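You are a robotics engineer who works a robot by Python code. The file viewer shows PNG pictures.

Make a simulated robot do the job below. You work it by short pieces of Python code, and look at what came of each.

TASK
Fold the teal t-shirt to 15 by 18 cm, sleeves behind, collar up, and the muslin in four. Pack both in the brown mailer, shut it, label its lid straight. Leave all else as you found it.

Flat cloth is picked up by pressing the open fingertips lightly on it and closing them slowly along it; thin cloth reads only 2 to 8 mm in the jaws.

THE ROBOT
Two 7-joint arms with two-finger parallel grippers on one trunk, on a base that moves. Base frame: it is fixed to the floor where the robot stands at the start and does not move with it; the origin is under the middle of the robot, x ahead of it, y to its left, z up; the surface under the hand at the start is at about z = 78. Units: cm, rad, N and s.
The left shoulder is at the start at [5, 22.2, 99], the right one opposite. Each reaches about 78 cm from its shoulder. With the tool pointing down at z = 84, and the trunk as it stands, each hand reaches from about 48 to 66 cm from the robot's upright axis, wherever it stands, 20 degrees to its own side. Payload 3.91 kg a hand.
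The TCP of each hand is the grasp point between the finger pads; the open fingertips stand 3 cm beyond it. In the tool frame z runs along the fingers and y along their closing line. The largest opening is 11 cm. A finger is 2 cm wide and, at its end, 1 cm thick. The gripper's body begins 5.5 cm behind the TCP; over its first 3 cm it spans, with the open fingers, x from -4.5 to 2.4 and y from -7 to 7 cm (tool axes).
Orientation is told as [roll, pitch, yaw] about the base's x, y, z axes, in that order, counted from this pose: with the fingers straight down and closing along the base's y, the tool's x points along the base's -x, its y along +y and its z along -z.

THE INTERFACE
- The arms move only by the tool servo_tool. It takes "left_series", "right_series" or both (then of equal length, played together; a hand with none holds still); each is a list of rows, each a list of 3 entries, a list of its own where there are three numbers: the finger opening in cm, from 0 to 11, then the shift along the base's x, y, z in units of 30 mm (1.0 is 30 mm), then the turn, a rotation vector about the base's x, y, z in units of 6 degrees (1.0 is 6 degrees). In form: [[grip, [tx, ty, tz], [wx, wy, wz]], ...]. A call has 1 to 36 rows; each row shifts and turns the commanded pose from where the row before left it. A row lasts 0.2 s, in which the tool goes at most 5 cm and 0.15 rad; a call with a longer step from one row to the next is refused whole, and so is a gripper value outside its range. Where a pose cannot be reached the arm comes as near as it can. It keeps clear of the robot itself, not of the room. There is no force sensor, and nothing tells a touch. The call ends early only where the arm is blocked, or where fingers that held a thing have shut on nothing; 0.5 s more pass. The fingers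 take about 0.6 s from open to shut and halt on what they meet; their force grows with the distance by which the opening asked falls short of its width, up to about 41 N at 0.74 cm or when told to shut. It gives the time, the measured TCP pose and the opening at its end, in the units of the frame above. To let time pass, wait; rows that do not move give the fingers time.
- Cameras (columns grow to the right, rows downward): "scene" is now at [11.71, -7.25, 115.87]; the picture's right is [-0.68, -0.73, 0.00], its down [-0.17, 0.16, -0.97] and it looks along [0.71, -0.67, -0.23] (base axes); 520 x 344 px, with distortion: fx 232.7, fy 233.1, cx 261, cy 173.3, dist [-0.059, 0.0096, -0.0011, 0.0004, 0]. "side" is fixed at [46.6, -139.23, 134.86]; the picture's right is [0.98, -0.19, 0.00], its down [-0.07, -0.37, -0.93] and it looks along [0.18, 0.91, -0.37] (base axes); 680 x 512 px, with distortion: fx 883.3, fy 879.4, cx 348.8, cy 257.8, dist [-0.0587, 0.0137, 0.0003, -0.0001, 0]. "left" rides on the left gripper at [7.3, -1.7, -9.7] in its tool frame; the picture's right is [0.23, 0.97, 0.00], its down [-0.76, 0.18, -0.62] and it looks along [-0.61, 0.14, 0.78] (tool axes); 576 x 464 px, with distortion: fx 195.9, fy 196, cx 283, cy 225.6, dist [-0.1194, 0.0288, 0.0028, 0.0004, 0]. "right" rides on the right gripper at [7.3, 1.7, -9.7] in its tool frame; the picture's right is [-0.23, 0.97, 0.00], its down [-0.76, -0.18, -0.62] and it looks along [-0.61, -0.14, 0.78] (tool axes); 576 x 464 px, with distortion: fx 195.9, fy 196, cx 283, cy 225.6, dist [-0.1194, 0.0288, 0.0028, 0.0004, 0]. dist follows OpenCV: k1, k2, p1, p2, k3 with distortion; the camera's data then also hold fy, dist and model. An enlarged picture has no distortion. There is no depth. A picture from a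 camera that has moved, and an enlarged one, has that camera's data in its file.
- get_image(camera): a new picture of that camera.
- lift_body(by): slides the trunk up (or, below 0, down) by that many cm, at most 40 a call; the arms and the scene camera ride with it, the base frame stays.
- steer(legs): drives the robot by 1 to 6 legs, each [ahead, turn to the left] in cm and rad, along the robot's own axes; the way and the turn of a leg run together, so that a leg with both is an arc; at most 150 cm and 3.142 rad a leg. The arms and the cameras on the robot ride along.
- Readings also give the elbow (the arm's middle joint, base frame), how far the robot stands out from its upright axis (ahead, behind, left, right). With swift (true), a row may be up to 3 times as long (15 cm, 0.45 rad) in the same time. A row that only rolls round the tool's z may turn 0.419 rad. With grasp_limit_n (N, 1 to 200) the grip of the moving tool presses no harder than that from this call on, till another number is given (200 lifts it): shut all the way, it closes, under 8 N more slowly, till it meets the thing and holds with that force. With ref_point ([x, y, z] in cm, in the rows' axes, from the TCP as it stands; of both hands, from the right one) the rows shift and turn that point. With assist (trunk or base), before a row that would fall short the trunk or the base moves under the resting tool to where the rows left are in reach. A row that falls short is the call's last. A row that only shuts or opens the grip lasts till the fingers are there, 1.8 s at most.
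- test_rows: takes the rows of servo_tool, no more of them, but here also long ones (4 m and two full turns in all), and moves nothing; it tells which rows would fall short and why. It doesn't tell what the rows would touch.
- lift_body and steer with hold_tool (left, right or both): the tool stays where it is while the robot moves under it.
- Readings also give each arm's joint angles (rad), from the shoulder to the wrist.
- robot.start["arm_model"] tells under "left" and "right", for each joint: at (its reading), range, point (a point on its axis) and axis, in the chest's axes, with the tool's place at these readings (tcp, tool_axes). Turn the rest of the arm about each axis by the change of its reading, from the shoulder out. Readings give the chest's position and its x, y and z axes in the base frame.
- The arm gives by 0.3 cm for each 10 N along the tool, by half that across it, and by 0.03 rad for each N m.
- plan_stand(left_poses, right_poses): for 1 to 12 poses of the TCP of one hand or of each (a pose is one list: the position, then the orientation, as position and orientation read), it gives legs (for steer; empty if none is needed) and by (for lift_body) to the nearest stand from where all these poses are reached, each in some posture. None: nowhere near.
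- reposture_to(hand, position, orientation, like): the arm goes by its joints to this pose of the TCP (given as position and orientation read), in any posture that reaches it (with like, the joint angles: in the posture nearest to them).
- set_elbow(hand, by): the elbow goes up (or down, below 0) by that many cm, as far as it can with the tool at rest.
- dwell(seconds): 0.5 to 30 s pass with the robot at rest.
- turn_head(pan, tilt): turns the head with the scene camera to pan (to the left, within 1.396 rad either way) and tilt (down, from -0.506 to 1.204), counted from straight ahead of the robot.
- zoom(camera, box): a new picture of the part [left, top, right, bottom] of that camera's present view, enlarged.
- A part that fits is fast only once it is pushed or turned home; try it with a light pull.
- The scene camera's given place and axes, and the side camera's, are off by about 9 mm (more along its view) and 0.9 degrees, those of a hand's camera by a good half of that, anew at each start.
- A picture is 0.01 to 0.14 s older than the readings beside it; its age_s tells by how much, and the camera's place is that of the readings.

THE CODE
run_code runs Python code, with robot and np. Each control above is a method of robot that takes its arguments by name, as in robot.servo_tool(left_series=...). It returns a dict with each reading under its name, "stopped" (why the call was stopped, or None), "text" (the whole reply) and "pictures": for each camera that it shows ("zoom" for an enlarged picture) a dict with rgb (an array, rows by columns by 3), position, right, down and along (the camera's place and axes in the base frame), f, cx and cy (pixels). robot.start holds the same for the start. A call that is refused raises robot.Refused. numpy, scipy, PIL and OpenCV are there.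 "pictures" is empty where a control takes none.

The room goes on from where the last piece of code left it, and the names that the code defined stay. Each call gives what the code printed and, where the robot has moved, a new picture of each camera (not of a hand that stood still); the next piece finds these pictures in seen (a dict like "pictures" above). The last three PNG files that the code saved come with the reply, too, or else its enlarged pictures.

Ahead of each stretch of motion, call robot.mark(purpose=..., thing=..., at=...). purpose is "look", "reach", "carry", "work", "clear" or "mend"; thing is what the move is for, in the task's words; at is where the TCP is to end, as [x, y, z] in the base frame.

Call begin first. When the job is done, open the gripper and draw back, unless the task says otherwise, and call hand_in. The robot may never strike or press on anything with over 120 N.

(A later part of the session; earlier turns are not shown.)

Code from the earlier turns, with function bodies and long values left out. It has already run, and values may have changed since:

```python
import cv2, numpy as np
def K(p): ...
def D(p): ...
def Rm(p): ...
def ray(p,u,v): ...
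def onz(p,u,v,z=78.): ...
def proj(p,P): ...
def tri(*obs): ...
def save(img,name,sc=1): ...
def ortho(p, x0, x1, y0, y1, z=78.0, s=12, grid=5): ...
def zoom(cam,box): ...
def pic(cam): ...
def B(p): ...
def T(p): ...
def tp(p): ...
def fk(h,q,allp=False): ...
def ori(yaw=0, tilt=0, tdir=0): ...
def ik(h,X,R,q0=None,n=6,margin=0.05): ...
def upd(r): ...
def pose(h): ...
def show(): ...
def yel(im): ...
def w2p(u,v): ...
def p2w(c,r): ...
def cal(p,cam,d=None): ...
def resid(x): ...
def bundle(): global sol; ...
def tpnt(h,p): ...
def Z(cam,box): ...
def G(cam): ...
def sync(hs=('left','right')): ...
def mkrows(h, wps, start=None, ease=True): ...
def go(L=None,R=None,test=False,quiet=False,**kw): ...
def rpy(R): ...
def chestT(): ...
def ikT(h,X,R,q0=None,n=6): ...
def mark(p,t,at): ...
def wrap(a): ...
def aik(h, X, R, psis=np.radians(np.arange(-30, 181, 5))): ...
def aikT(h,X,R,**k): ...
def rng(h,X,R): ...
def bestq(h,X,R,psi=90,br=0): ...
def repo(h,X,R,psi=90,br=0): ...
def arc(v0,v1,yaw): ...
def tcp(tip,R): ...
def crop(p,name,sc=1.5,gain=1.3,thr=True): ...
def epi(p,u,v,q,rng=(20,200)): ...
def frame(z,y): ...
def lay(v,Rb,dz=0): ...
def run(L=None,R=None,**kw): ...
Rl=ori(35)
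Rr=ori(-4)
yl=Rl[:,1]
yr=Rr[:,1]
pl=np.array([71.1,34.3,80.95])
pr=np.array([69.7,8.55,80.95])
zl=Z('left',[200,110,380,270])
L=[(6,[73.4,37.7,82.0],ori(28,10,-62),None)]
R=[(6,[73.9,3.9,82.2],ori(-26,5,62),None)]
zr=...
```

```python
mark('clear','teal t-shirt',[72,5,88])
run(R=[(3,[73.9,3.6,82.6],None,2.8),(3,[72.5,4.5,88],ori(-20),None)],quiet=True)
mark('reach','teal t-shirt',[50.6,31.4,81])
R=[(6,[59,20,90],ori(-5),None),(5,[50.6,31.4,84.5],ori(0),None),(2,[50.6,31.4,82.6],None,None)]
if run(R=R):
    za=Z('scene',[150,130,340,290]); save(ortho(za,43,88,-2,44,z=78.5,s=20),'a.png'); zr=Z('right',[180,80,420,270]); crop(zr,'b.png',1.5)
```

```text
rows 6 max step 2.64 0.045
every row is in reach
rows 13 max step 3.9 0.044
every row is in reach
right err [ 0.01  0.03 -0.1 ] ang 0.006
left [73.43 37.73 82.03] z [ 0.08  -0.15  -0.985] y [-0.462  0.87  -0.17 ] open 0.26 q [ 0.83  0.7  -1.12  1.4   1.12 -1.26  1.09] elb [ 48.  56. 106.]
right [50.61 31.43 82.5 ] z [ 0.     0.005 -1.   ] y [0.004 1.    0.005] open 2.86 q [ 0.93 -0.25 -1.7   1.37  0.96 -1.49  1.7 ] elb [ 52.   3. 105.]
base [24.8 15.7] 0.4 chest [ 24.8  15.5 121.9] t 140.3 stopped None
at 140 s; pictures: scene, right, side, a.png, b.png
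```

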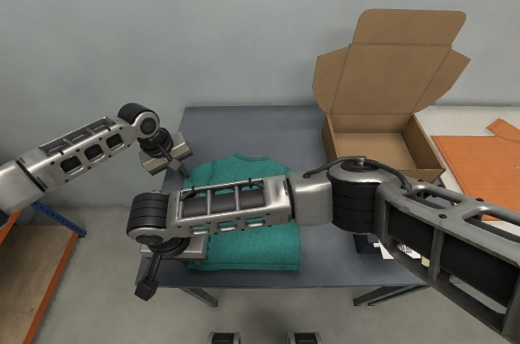

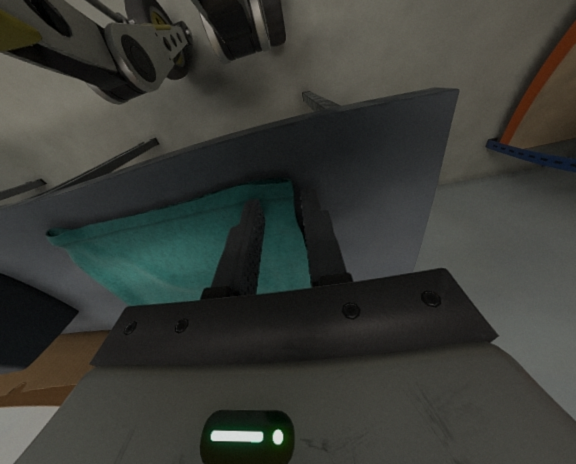

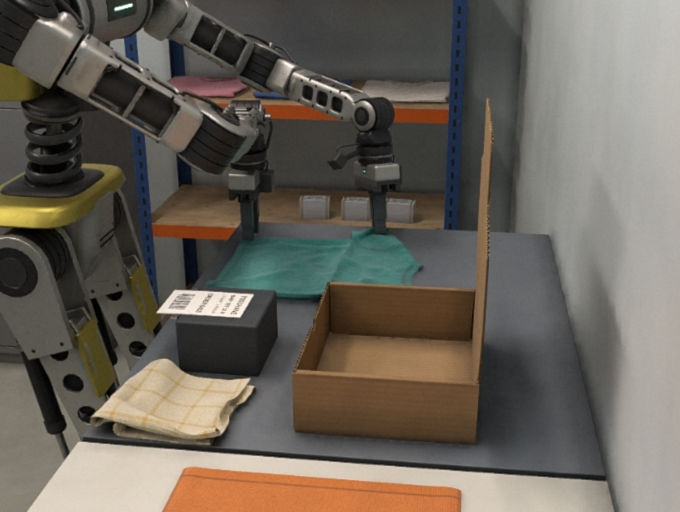

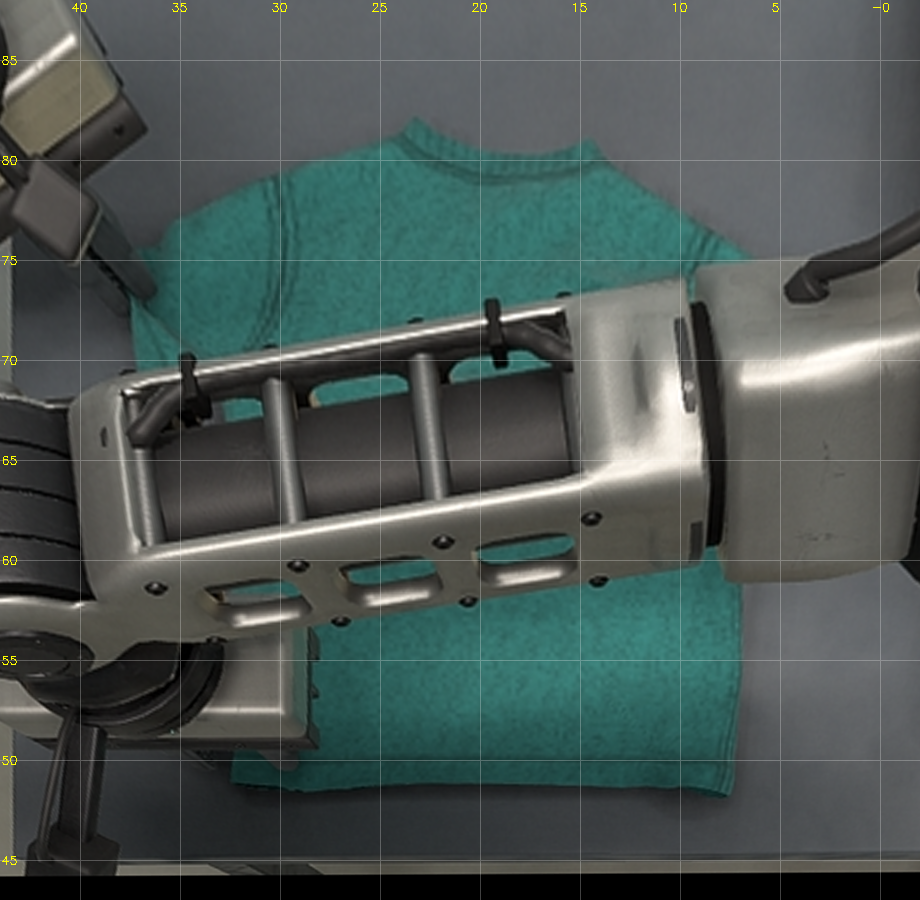

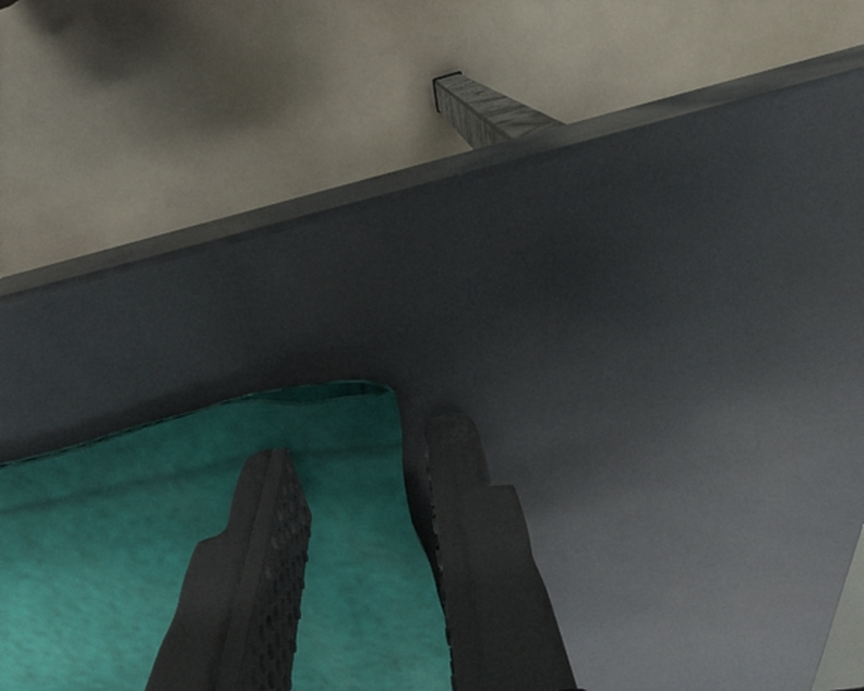

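```python
go(R=[(2,[50.8,31.3,81.7],None,None),(2,[50.8,31.3,81.05],None,None)])
go(R=[(6,[50.8,30.3,81.05],None,0.6),(1,None,None,0)])
zr=Z('right',[180,80,420,270]); crop(zr,'b.png',1.3)
```

```text
right err [-0.02  0.04  0.17] ang 0.006
left [73.43 37.73 82.07] z [ 0.08  -0.15  -0.985] y [-0.464  0.869 -0.17 ] open 0.26 q [ 0.83  0.7  -1.12  1.4   1.12 -1.26  1.09] elb [ 48.  56. 106.]
right [50.78 31.34 81.22] z [ 0.002  0.004 -1.   ] y [0.004 1.    0.004] open 2.86 q [ 0.93 -0.25 -1.73  1.34  0.96 -1.45  1.69] elb [ 52.   3. 105.]
base [24.8 15.7] 0.4 chest [ 24.8  15.5 121.9] t 141.3 stopped None
right err [-0.03  0.13  0.18] ang 0.003
left [73.42 37.72 82.04] z [ 0.08  -0.15  -0.985] y [-0.462  0.87  -0.17 ] open 0.26 q [ 0.83  0.7  -1.12  1.4   1.12 -1.26  1.09] elb [ 48.  56. 106.]
right [50.77 30.43 81.23] z [ 0.  0. -1.] y [-0.003  1.     0.   ] open 0.26 q [ 0.93 -0.22 -1.73  1.38  0.96 -1.46  1.69] elb [ 53.   2. 104.]
base [24.8 15.7] 0.4 chest [ 24.8  15.5 121.9] t 143.4 stopped None
at 143 s; pictures: scene, right, side, b.png
```

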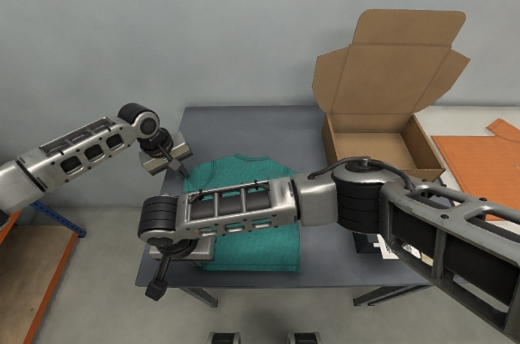

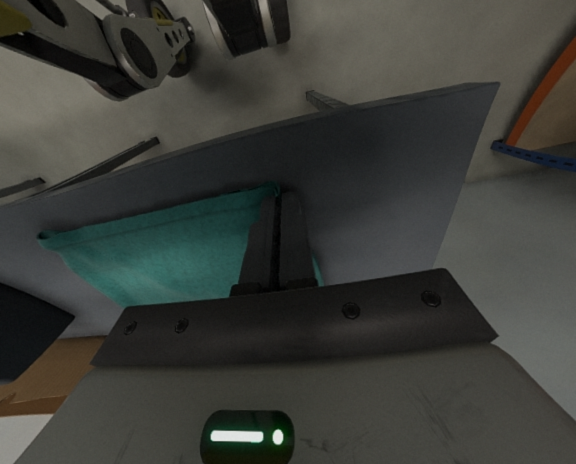

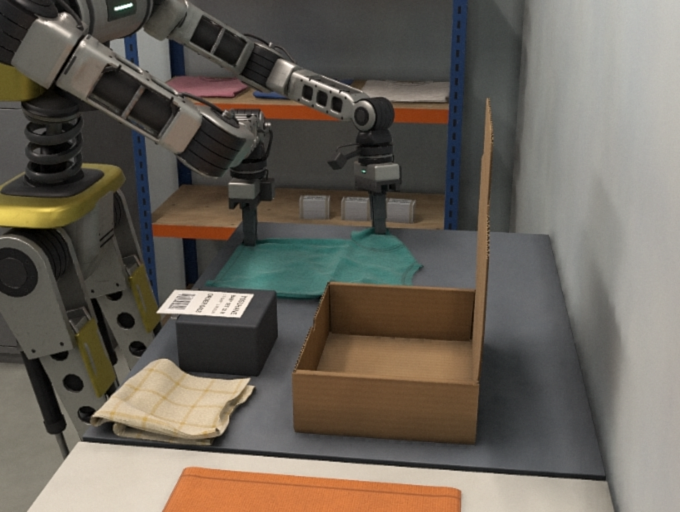

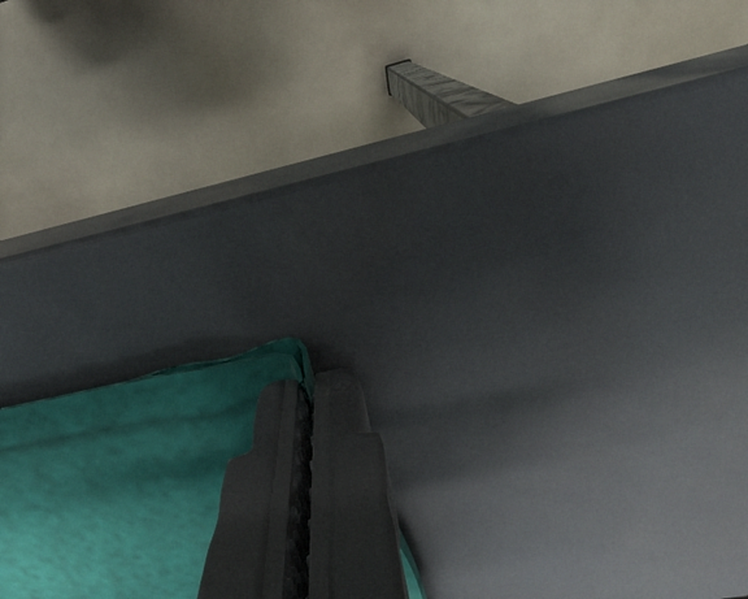

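```python
def W(n,tip,R,g=None): return (n,tcp(tip,R),R,g)
mark('work','teal t-shirt',[73.5,17,83])
L=[W(5,[73.5,33.8,85],ori(18,14,-20)),W(5,[73.5,26.5,87.3],ori(0,18,0)),W(5,[73.5,20,84.8],ori(-18,14,40)),W(5,[73.5,17.0,80.2],ori(-26,16,65))]
R=[W(5,[50.8,29.4,80.4],ori(0,8,90)),W(5,[50.8,27.4,81.3],ori(0,20,90)),W(5,[50.8,25.9,80.7],ori(0,32,90)),W(5,[50.8,25.1,79.7],ori(0,40,90))]
if run(L,R):
    zr=Z('right',[130,80,420,290]); crop(zr,'b.png',1.5); zl=Z('left',[130,0,480,280]); crop(zl,'a.png',1.5);  zb=Z('side',[190,200,430,320]); crop(zb,'c.png',1.5)
```

```text
rows 20 max step 1.73 0.079
every row is in reach
left err [-0.05  0.03 -0.04] ang 0.009
right err [-0.    0.02 -0.13] ang 0.002
left [73.1  16.29 83.04] z [ 0.118  0.253 -0.96 ] y [0.414 0.867 0.279] open 0.25 q [ 1.06 -0.02 -1.49  1.02  0.86 -1.55  0.64] elb [ 56.  35. 108.]
right [50.8  23.19 81.87] z [ 0.001  0.643 -0.766] y [0.001 0.766 0.643] open 0.26 q [ 0.77  0.44 -1.66  1.9   0.74 -0.74  1.56] elb [ 49. -17. 102.]
base [24.8 15.7] 0.4 chest [ 24.8  15.5 121.9] t 147.9 stopped None
at 148 s; pictures: scene, right, left, side, b.png, a.png, c.png
```

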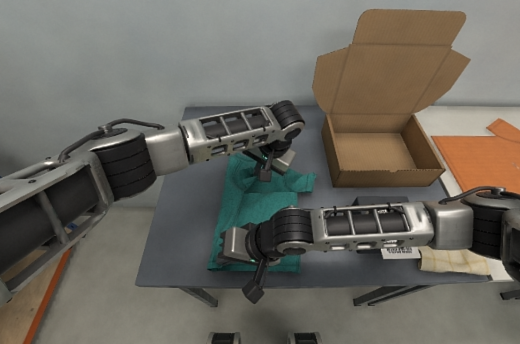

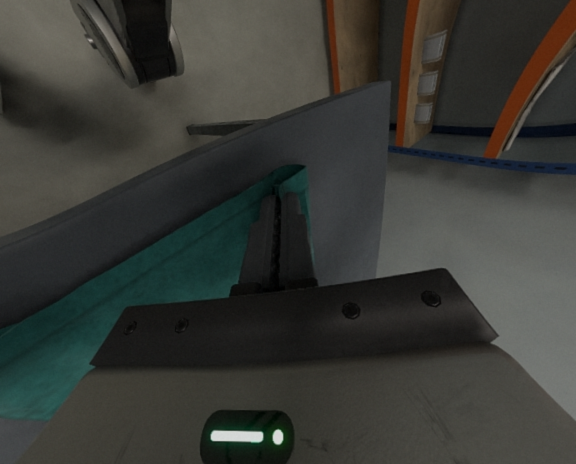

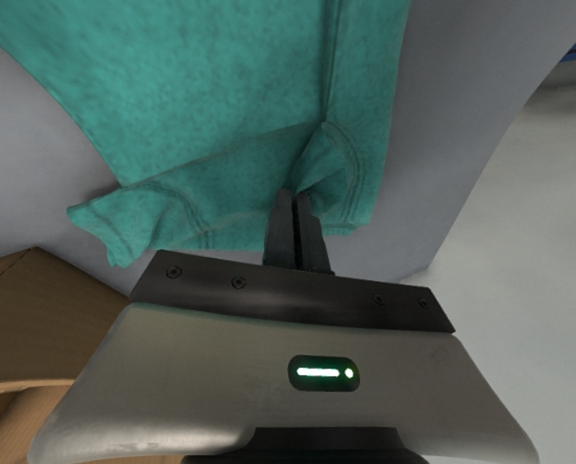

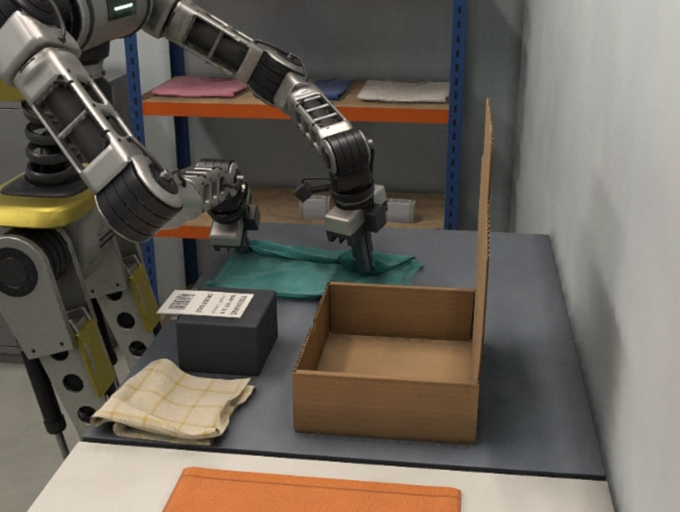

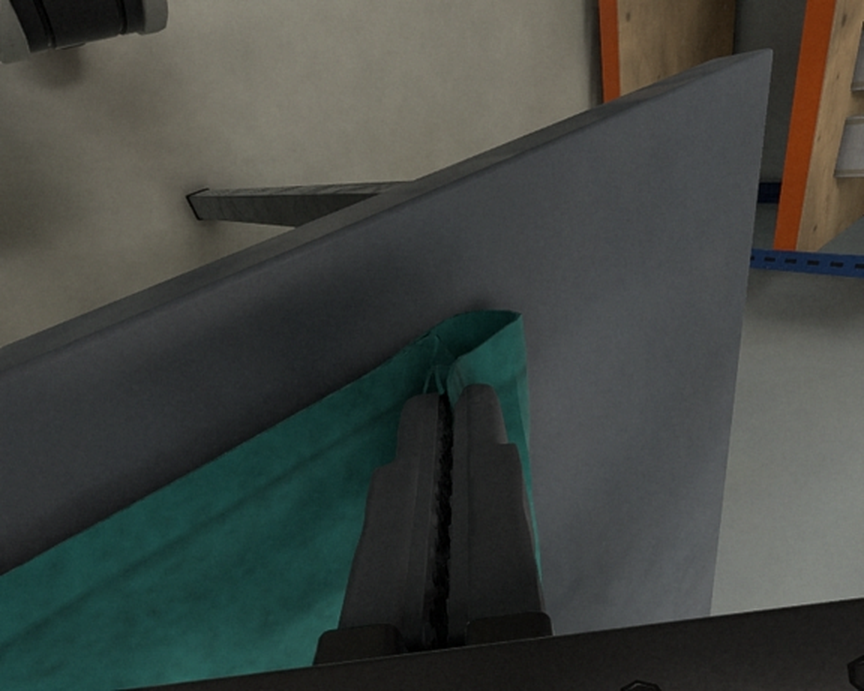

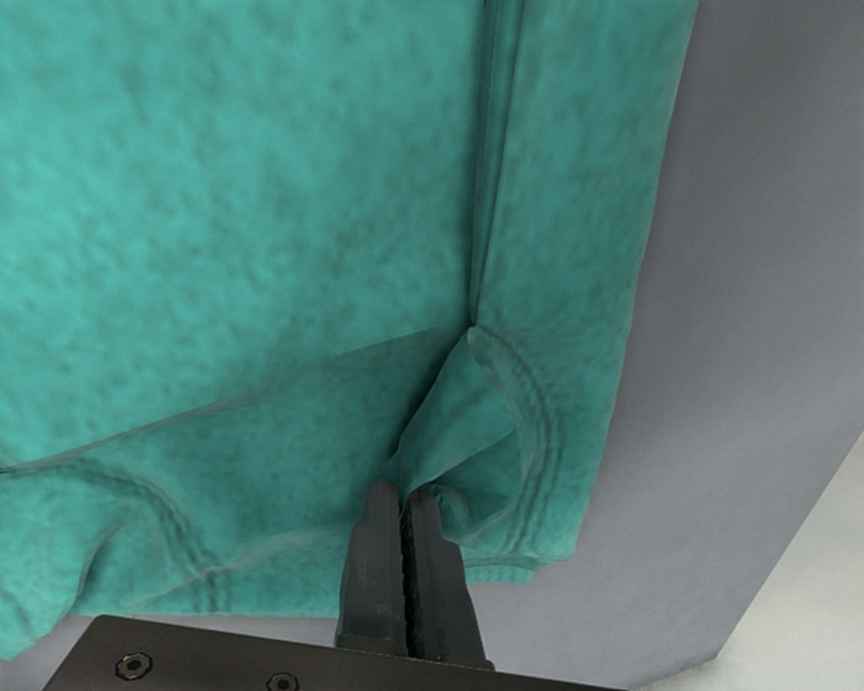

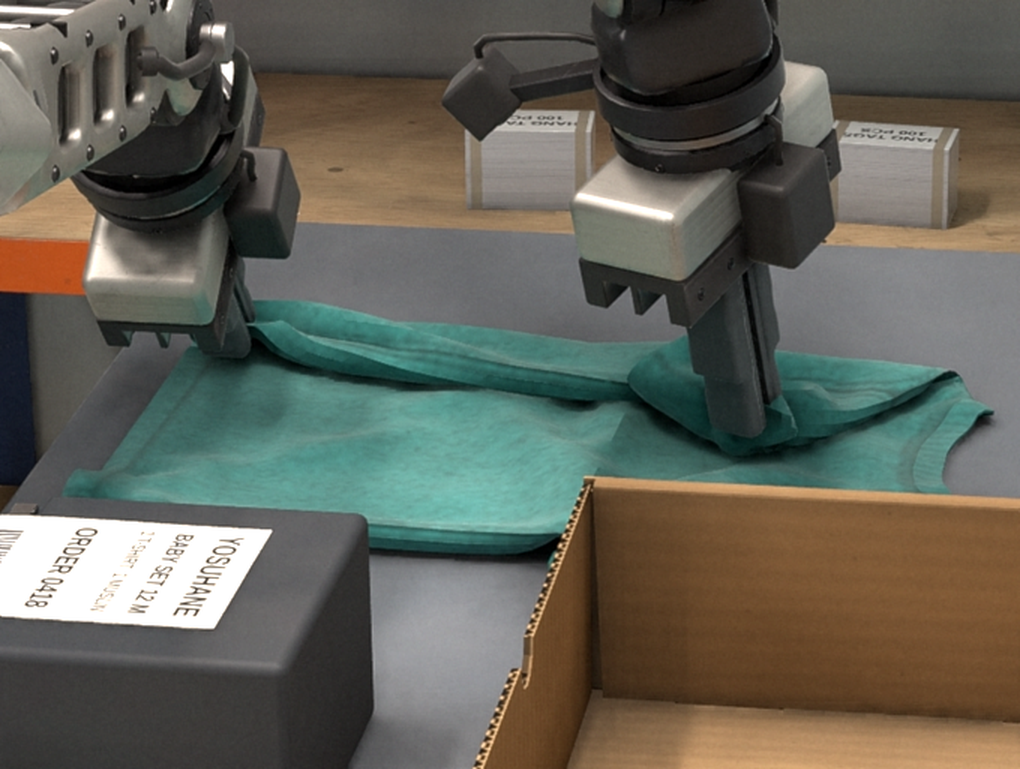

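```python
za=Z('scene',[150,130,340,290]); save(np.hstack([ortho(za,43,88,-2,36,z=78.7,s=16),ortho(G('left'),43,88,-2,36,z=78.7,s=16)]),'a.png')
print(onz(zr,521/1.5,315/1.5,78.8))
```

```text
[49.43597331 28.74852387 78.8       ]
at 148 s; pictures: a.png
```

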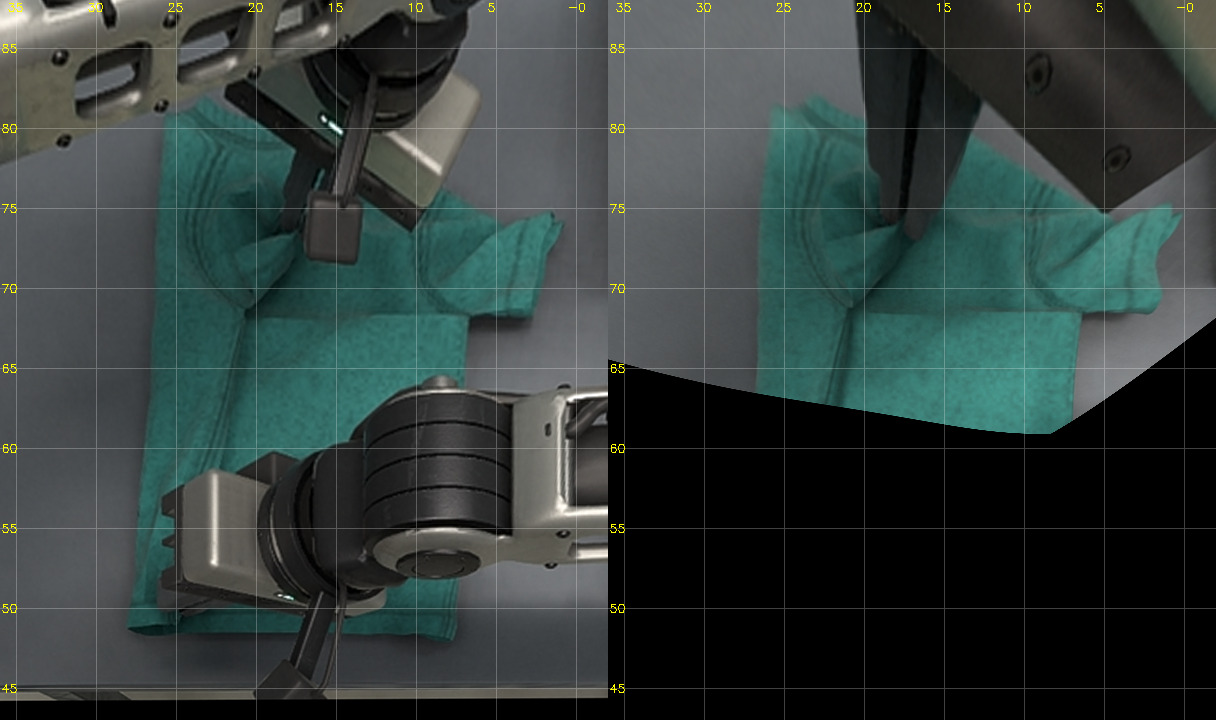

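```python
L=[W(4,[73.5,17.7,80.0],ori(-26,16,65))]
R=[W(4,[50.6,23.7,79.6],ori(0,38,90))]
run(L,R,quiet=True)
mark('clear','teal t-shirt',[72,12,88])
L=[W(3,[73.3,17.0,80.2],ori(-26,10,65),2.6),W(4,[72.3,14.0,80.3],ori(-24,8,30)),W(4,[71.5,14,86],ori(-15,8,0))]
R=[W(4,[50.6,22.7,79.4],ori(0,8,90),2.6),W(3,[50.6,21.0,79.2],ori(0,0,90)),W(4,[53,16,86],ori(0))]
if run(L,R):
    zr=Z('right',[130,80,480,290]); crop(zr,'b.png',1.5); zb=Z('side',[190,200,430,320]); crop(zb,'c.png',1.5)
    za=Z('scene',[150,130,340,290]); save(np.hstack([ortho(za,43,88,-2,36,z=78.7,s=14),ortho(G('left'),43,88,-2,36,z=78.7,s=14)]),'a.png')
```

```text
rows 4 max step 0.33 0.009
every row is in reach
rows 11 max step 3.19 0.131
every row is in reach
left err [-0.    0.08 -0.03] ang 0.005
right err [ 0.01  0.02 -0.08] ang 0.008
left [71.08 14.08 88.94] z [ 0.136  0.005 -0.991] y [0.256 0.966 0.04 ] open 2.54 q [ 1.06  0.13 -1.34  1.38  0.92 -1.56  0.91] elb [ 56.  40. 108.]
right [53.01 16.02 88.92] z [ 0.002  0.007 -1.   ] y [0.002 1.    0.007] open 2.56 q [ 1.08  0.28 -1.62  2.    1.06 -1.59  1.72] elb [ 56. -13. 108.]
base [24.8 15.7] 0.4 chest [ 24.8  15.5 121.9] t 151.8 stopped None
at 152 s; pictures: scene, right, left, side, b.png, c.png, a.png
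```

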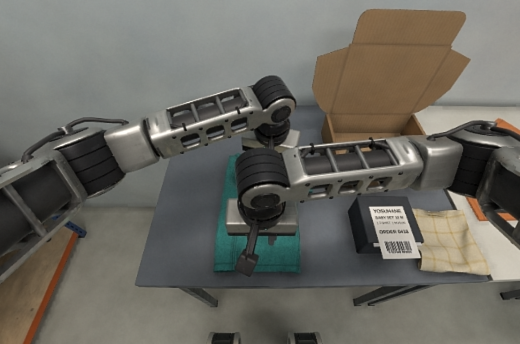

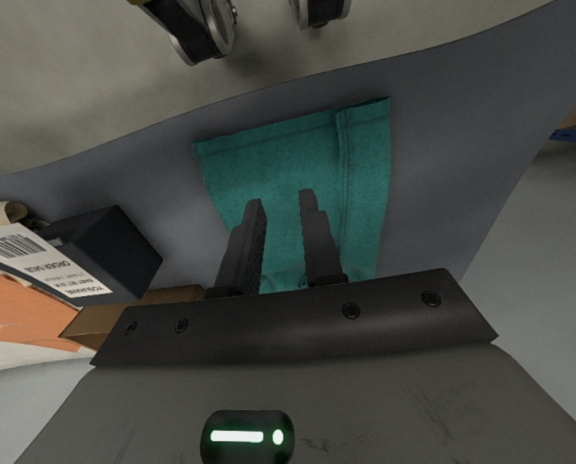

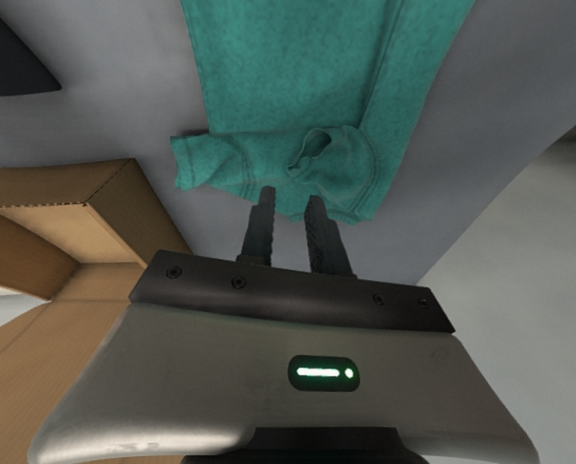

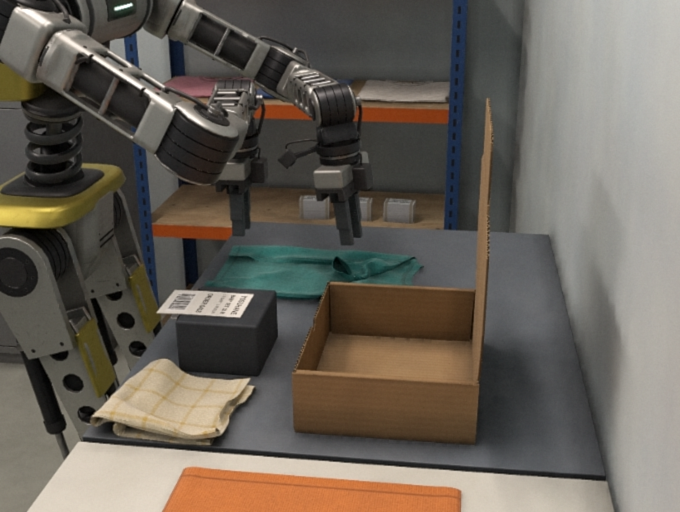

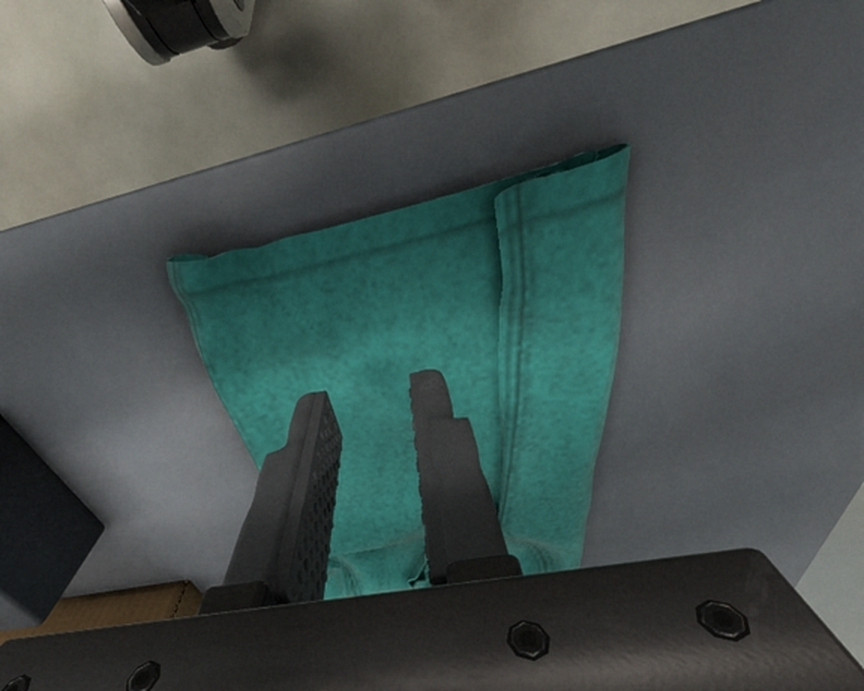

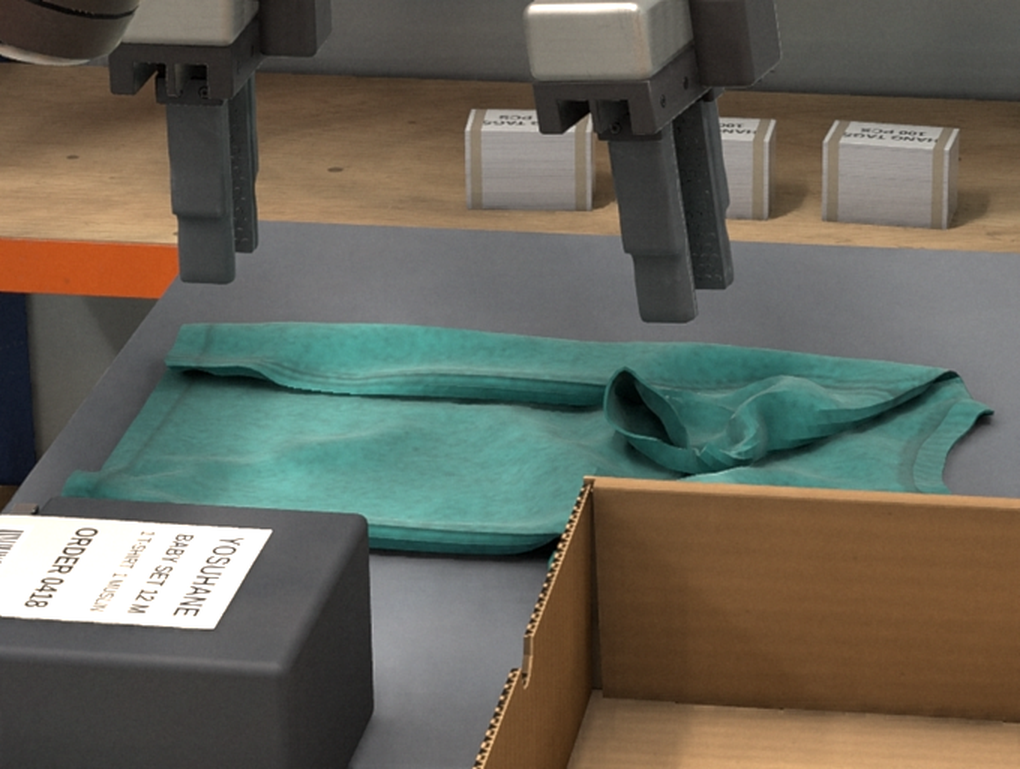

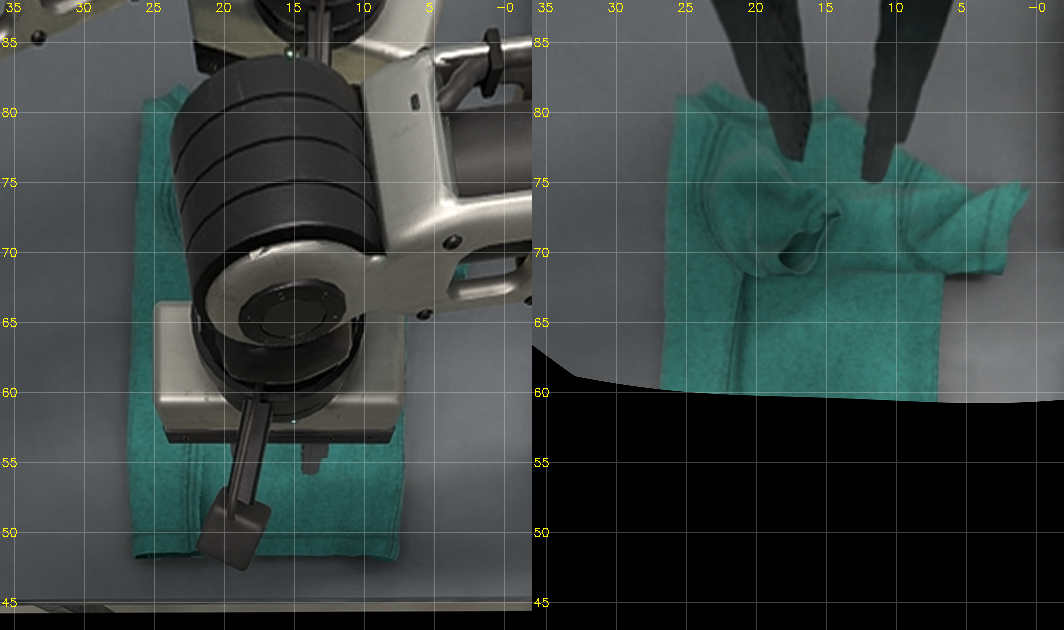

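```python
mark('work','teal t-shirt',[70.3,15.3,82])
Rs=ori(40,8,0)
L=[W(7,[72.3,18.6,82.3],Rs),W(3,[71.5,17.2,79.7],Rs),W(4,[70.3,15.3,78.9],Rs),W(2,[70.3,15.3,78.9],Rs),W(4,[68,19,86],ori(30))]
R=[(7,[58,-1,92],ori(0),None)]
if run(L,R):
    zb=Z('side',[190,200,430,320]); crop(zb,'c.png',1.5)
    za=Z('scene',[150,130,340,290]); save(np.hstack([ortho(za,43,88,-4,34,z=78.7,s=14),ortho(G('right'),43,88,-4,34,z=78.7,s=14)]),'a.png')
```

```text
rows 20 max step 3.22 0.137
every row is in reach
left err [0.1  0.08 0.  ] ang 0.006
right err [-0.04  0.03 -0.05] ang 0.007
left [68.1  19.08 89.  ] z [-0.004 -0.    -1.   ] y [-0.503  0.864  0.002] open 2.54 q [ 0.92  0.26 -1.16  1.53  0.93 -1.72  1.61] elb [ 53.  44. 105.]
right [57.96 -0.97 91.95] z [ 0.004  0.005 -1.   ] y [0.002 1.    0.005] open 2.56 q [ 1.17  0.88 -1.54  2.18  1.2  -1.48  1.32] elb [ 49. -28. 114.]
base [24.8 15.7] 0.4 chest [ 24.8  15.5 121.9] t 156.3 stopped None
at 156 s; pictures: scene, right, left, side, c.png, a.png
```

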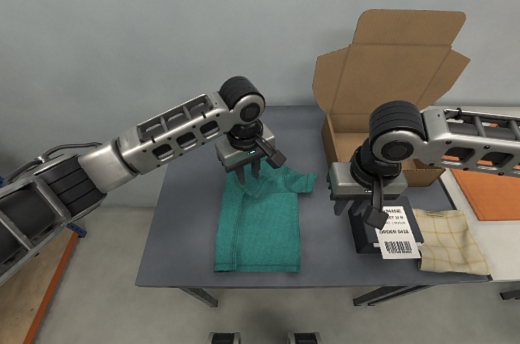

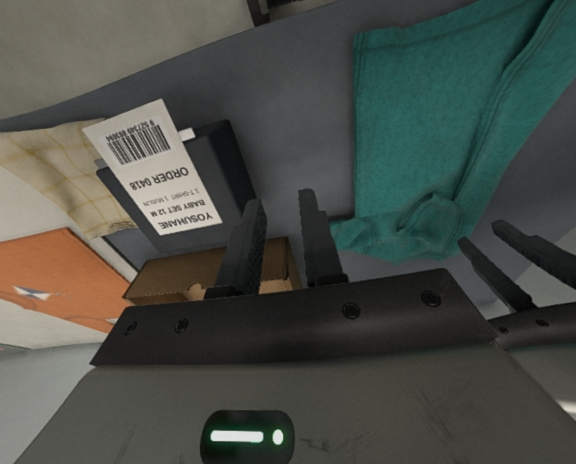

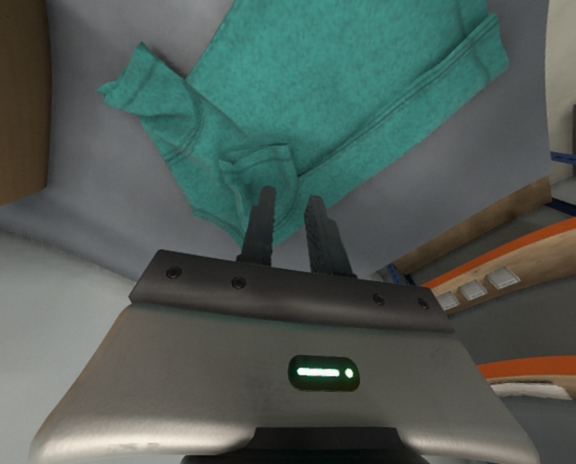

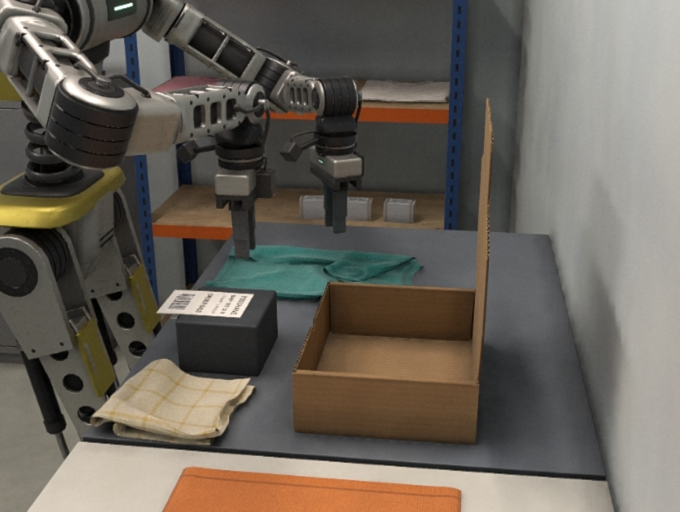

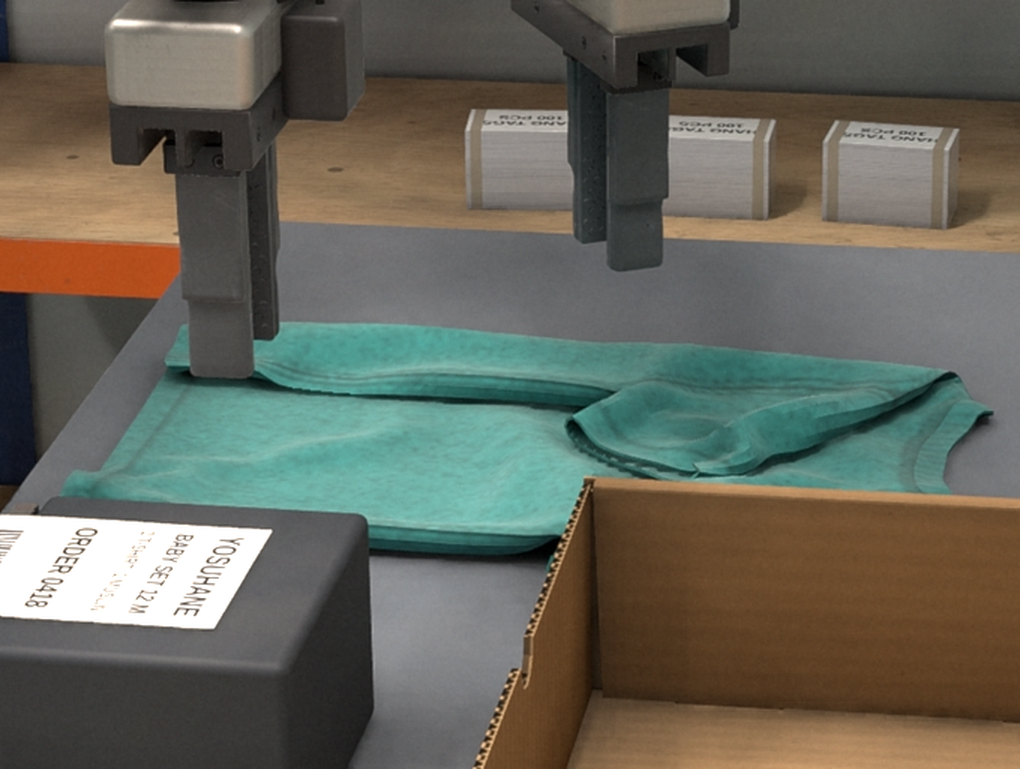

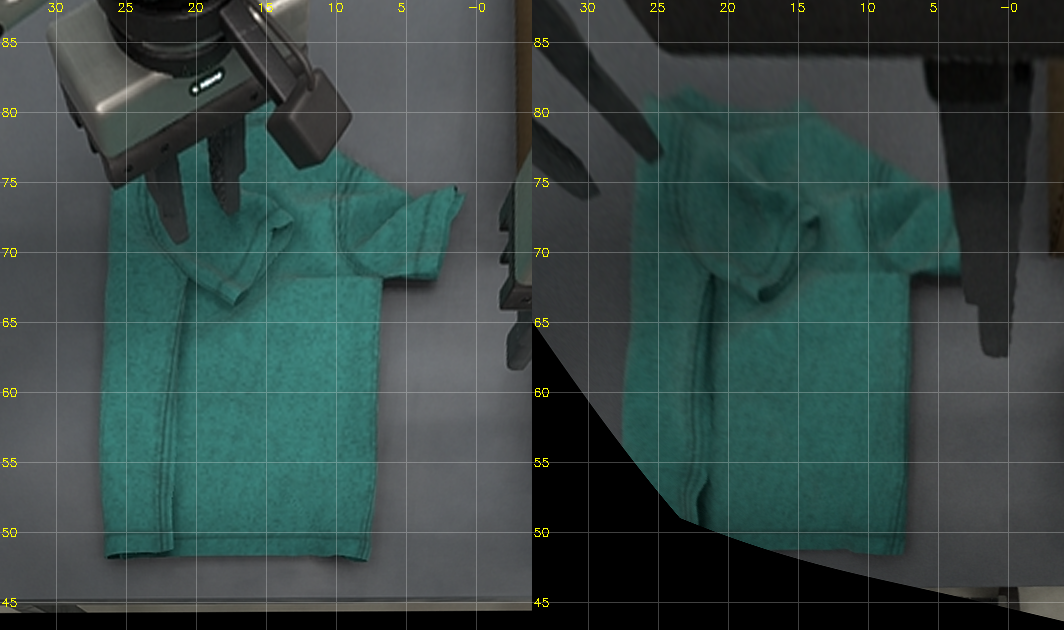

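```python
zs=Z('side',[280,270,500,450]); crop(zs,'a.png',1.5,1.2)
zl=Z('left',[0,0,220,220]); crop(zl,'b.png',1.6,1.2)
zh=Z('scene',[280,140,400,220]); crop(zh,'c.png',2,1.2)
```

```text
at 156 s; pictures: a.png, b.png, c.png
```

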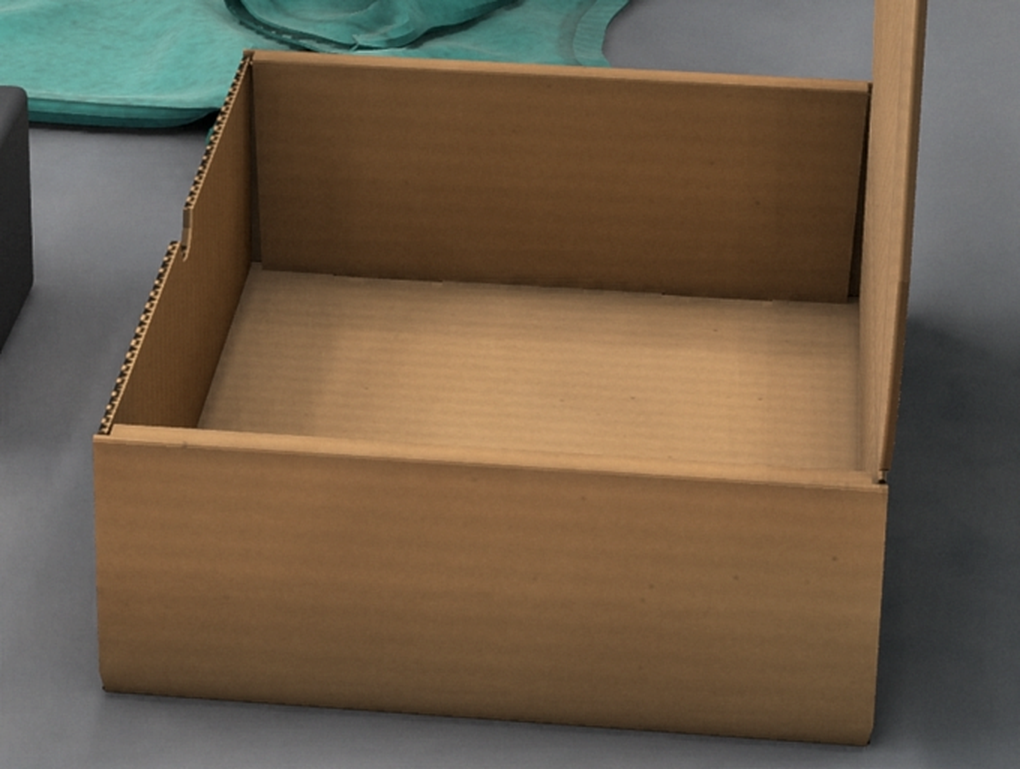

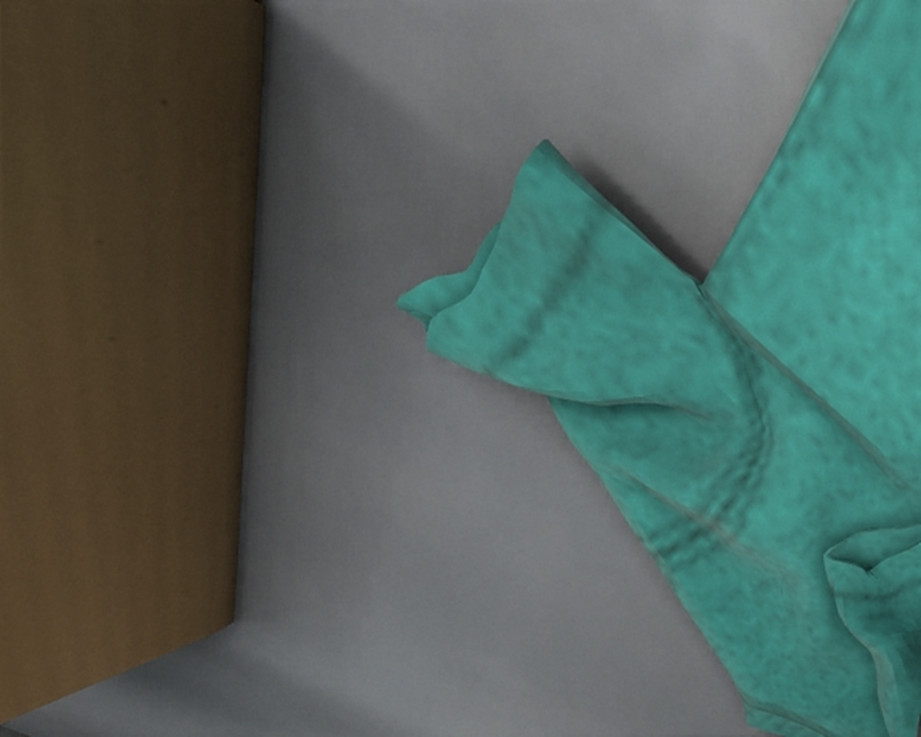

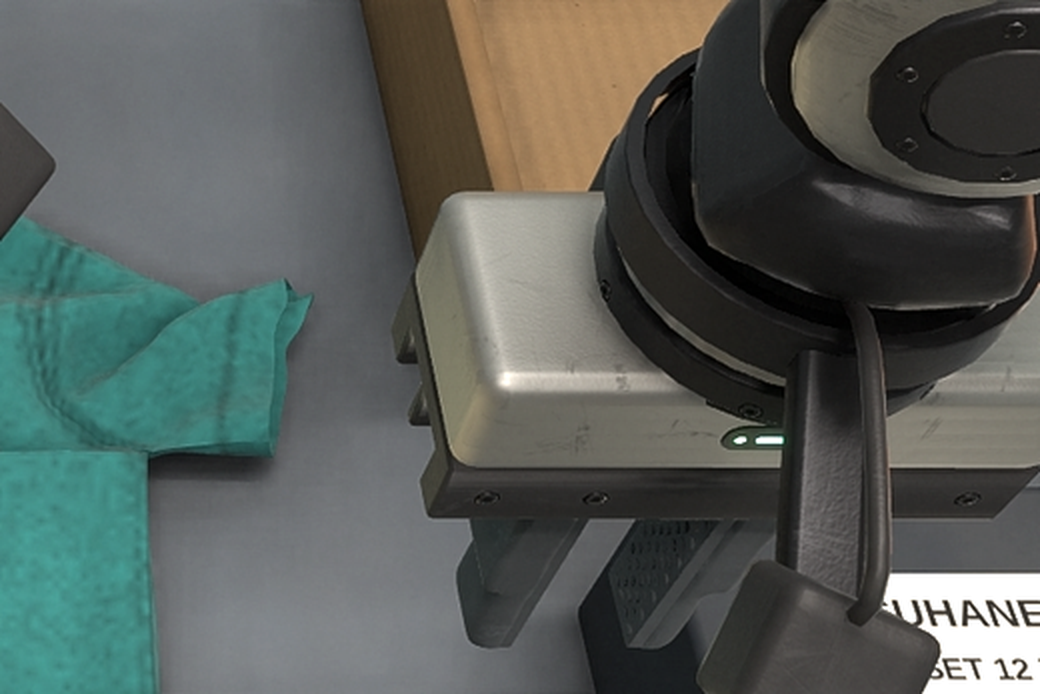

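```python
def onv(p,u,v,val,ax=1):
    d=ray(p,u,v); o=p['position']; return o+d*(val-o[ax])/d[ax]
print('bottom FR',onz(zs,103/1.5,690/1.5,78).round(2),'BR',onz(zs,868/1.5,744/1.5,78).round(2))
print('FL bottom',onz(zl,265/1.6,5/1.6,78).round(2),'BL',onz(zl,235/1.6,622/1.6,78).round(2))
for n,(u,v),val in(('FRtop',(93,437),-29.9),('BRtop',(887,487),-29.9),('FLtop',(246,51),-3.3),('BLtop',(870,85),-3.3)): print(n,onv(zs,u/1.5,v/1.5,val).round(2))
print('cuff low',tri((zl,546/1.6,141/1.6),(zh,272/2,455/2)),'tip',tri((zl,397/1.6,302/1.6),(zh,314/2,295/2)),'top',tri((zl,427/1.6,346/1.6),(zh,287/2,280/2)),'armpit',tri((zl,702/1.6,286/1.6),(zh,147/2,452/2)))
```

```text
bottom FR [ 70.26 -30.12  78.  ] BR [ 91.21 -30.1   78.  ]
FL bottom [70.52 -3.14 78.  ] BL [91.23 -2.79 78.  ]
FRtop [ 70.15 -29.9   85.79]
BRtop [ 91.33 -29.9   85.79]
FLtop [70.16 -3.3  85.83]
BLtop [90.87 -3.3  85.72]
cuff low (array([68.23,  2.59, 78.45]), [0.1, 0.1]) tip (array([74.41,  0.48, 78.49]), [0.14, 0.14]) top (array([75.02,  1.3 , 78.47]), [0.14, 0.14]) armpit (array([68.38,  6.5 , 78.26]), [0.03, 0.03])
at 156 s; pictures: none, as the robot has not moved
```

```python
sync()
mark('reach','teal t-shirt',[70.7,3.0,81])
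Rr=ori(-19)
R=[(7,[70.7,3.0,86],Rr,2.9),(3,[70.7,3.0,82.4],None,None)]
L=[(2,[66,20,89.5],ori(25),None),(6,[53,15,88],ori(5),2.9),(4,[50.5,8.6,84.5],ori(0),None),(2,[50.5,8.6,82.4],None,None)]
R=[(4,[62,-0.5,91],None,None)]+R
if run(L,R):
    zl=Z('left',[200,110,380,270]); crop(zl,'a.png',1.2); zr=Z('right',[200,110,380,270]); crop(zr,'b.png',1.2)
```

```text
rows 14 max step 2.81 0.058
every row is in reach
left err [-0.04 -0.09 -0.02] ang 0.005
right err [ 0.02 -0.01 -0.1 ] ang 0.011
left [50.46  8.51 82.38] z [ 0.002 -0.003 -1.   ] y [ 0.004  1.    -0.003] open 2.86 q [ 0.73  0.05 -1.51  1.72  0.73 -1.68  1.58] elb [ 50.  37. 100.]
right [70.72  2.99 82.3 ] z [-0.009 -0.004 -1.   ] y [ 0.322  0.947 -0.007] open 2.86 q [ 1.08  0.5  -1.53  1.43  1.17 -1.33  1.31] elb [ 54. -19. 109.]
base [24.8 15.7] 0.4 chest [ 24.8  15.5 121.8] t 159.4 stopped None
at 159 s; pictures: scene, right, left, side, a.png, b.png
```

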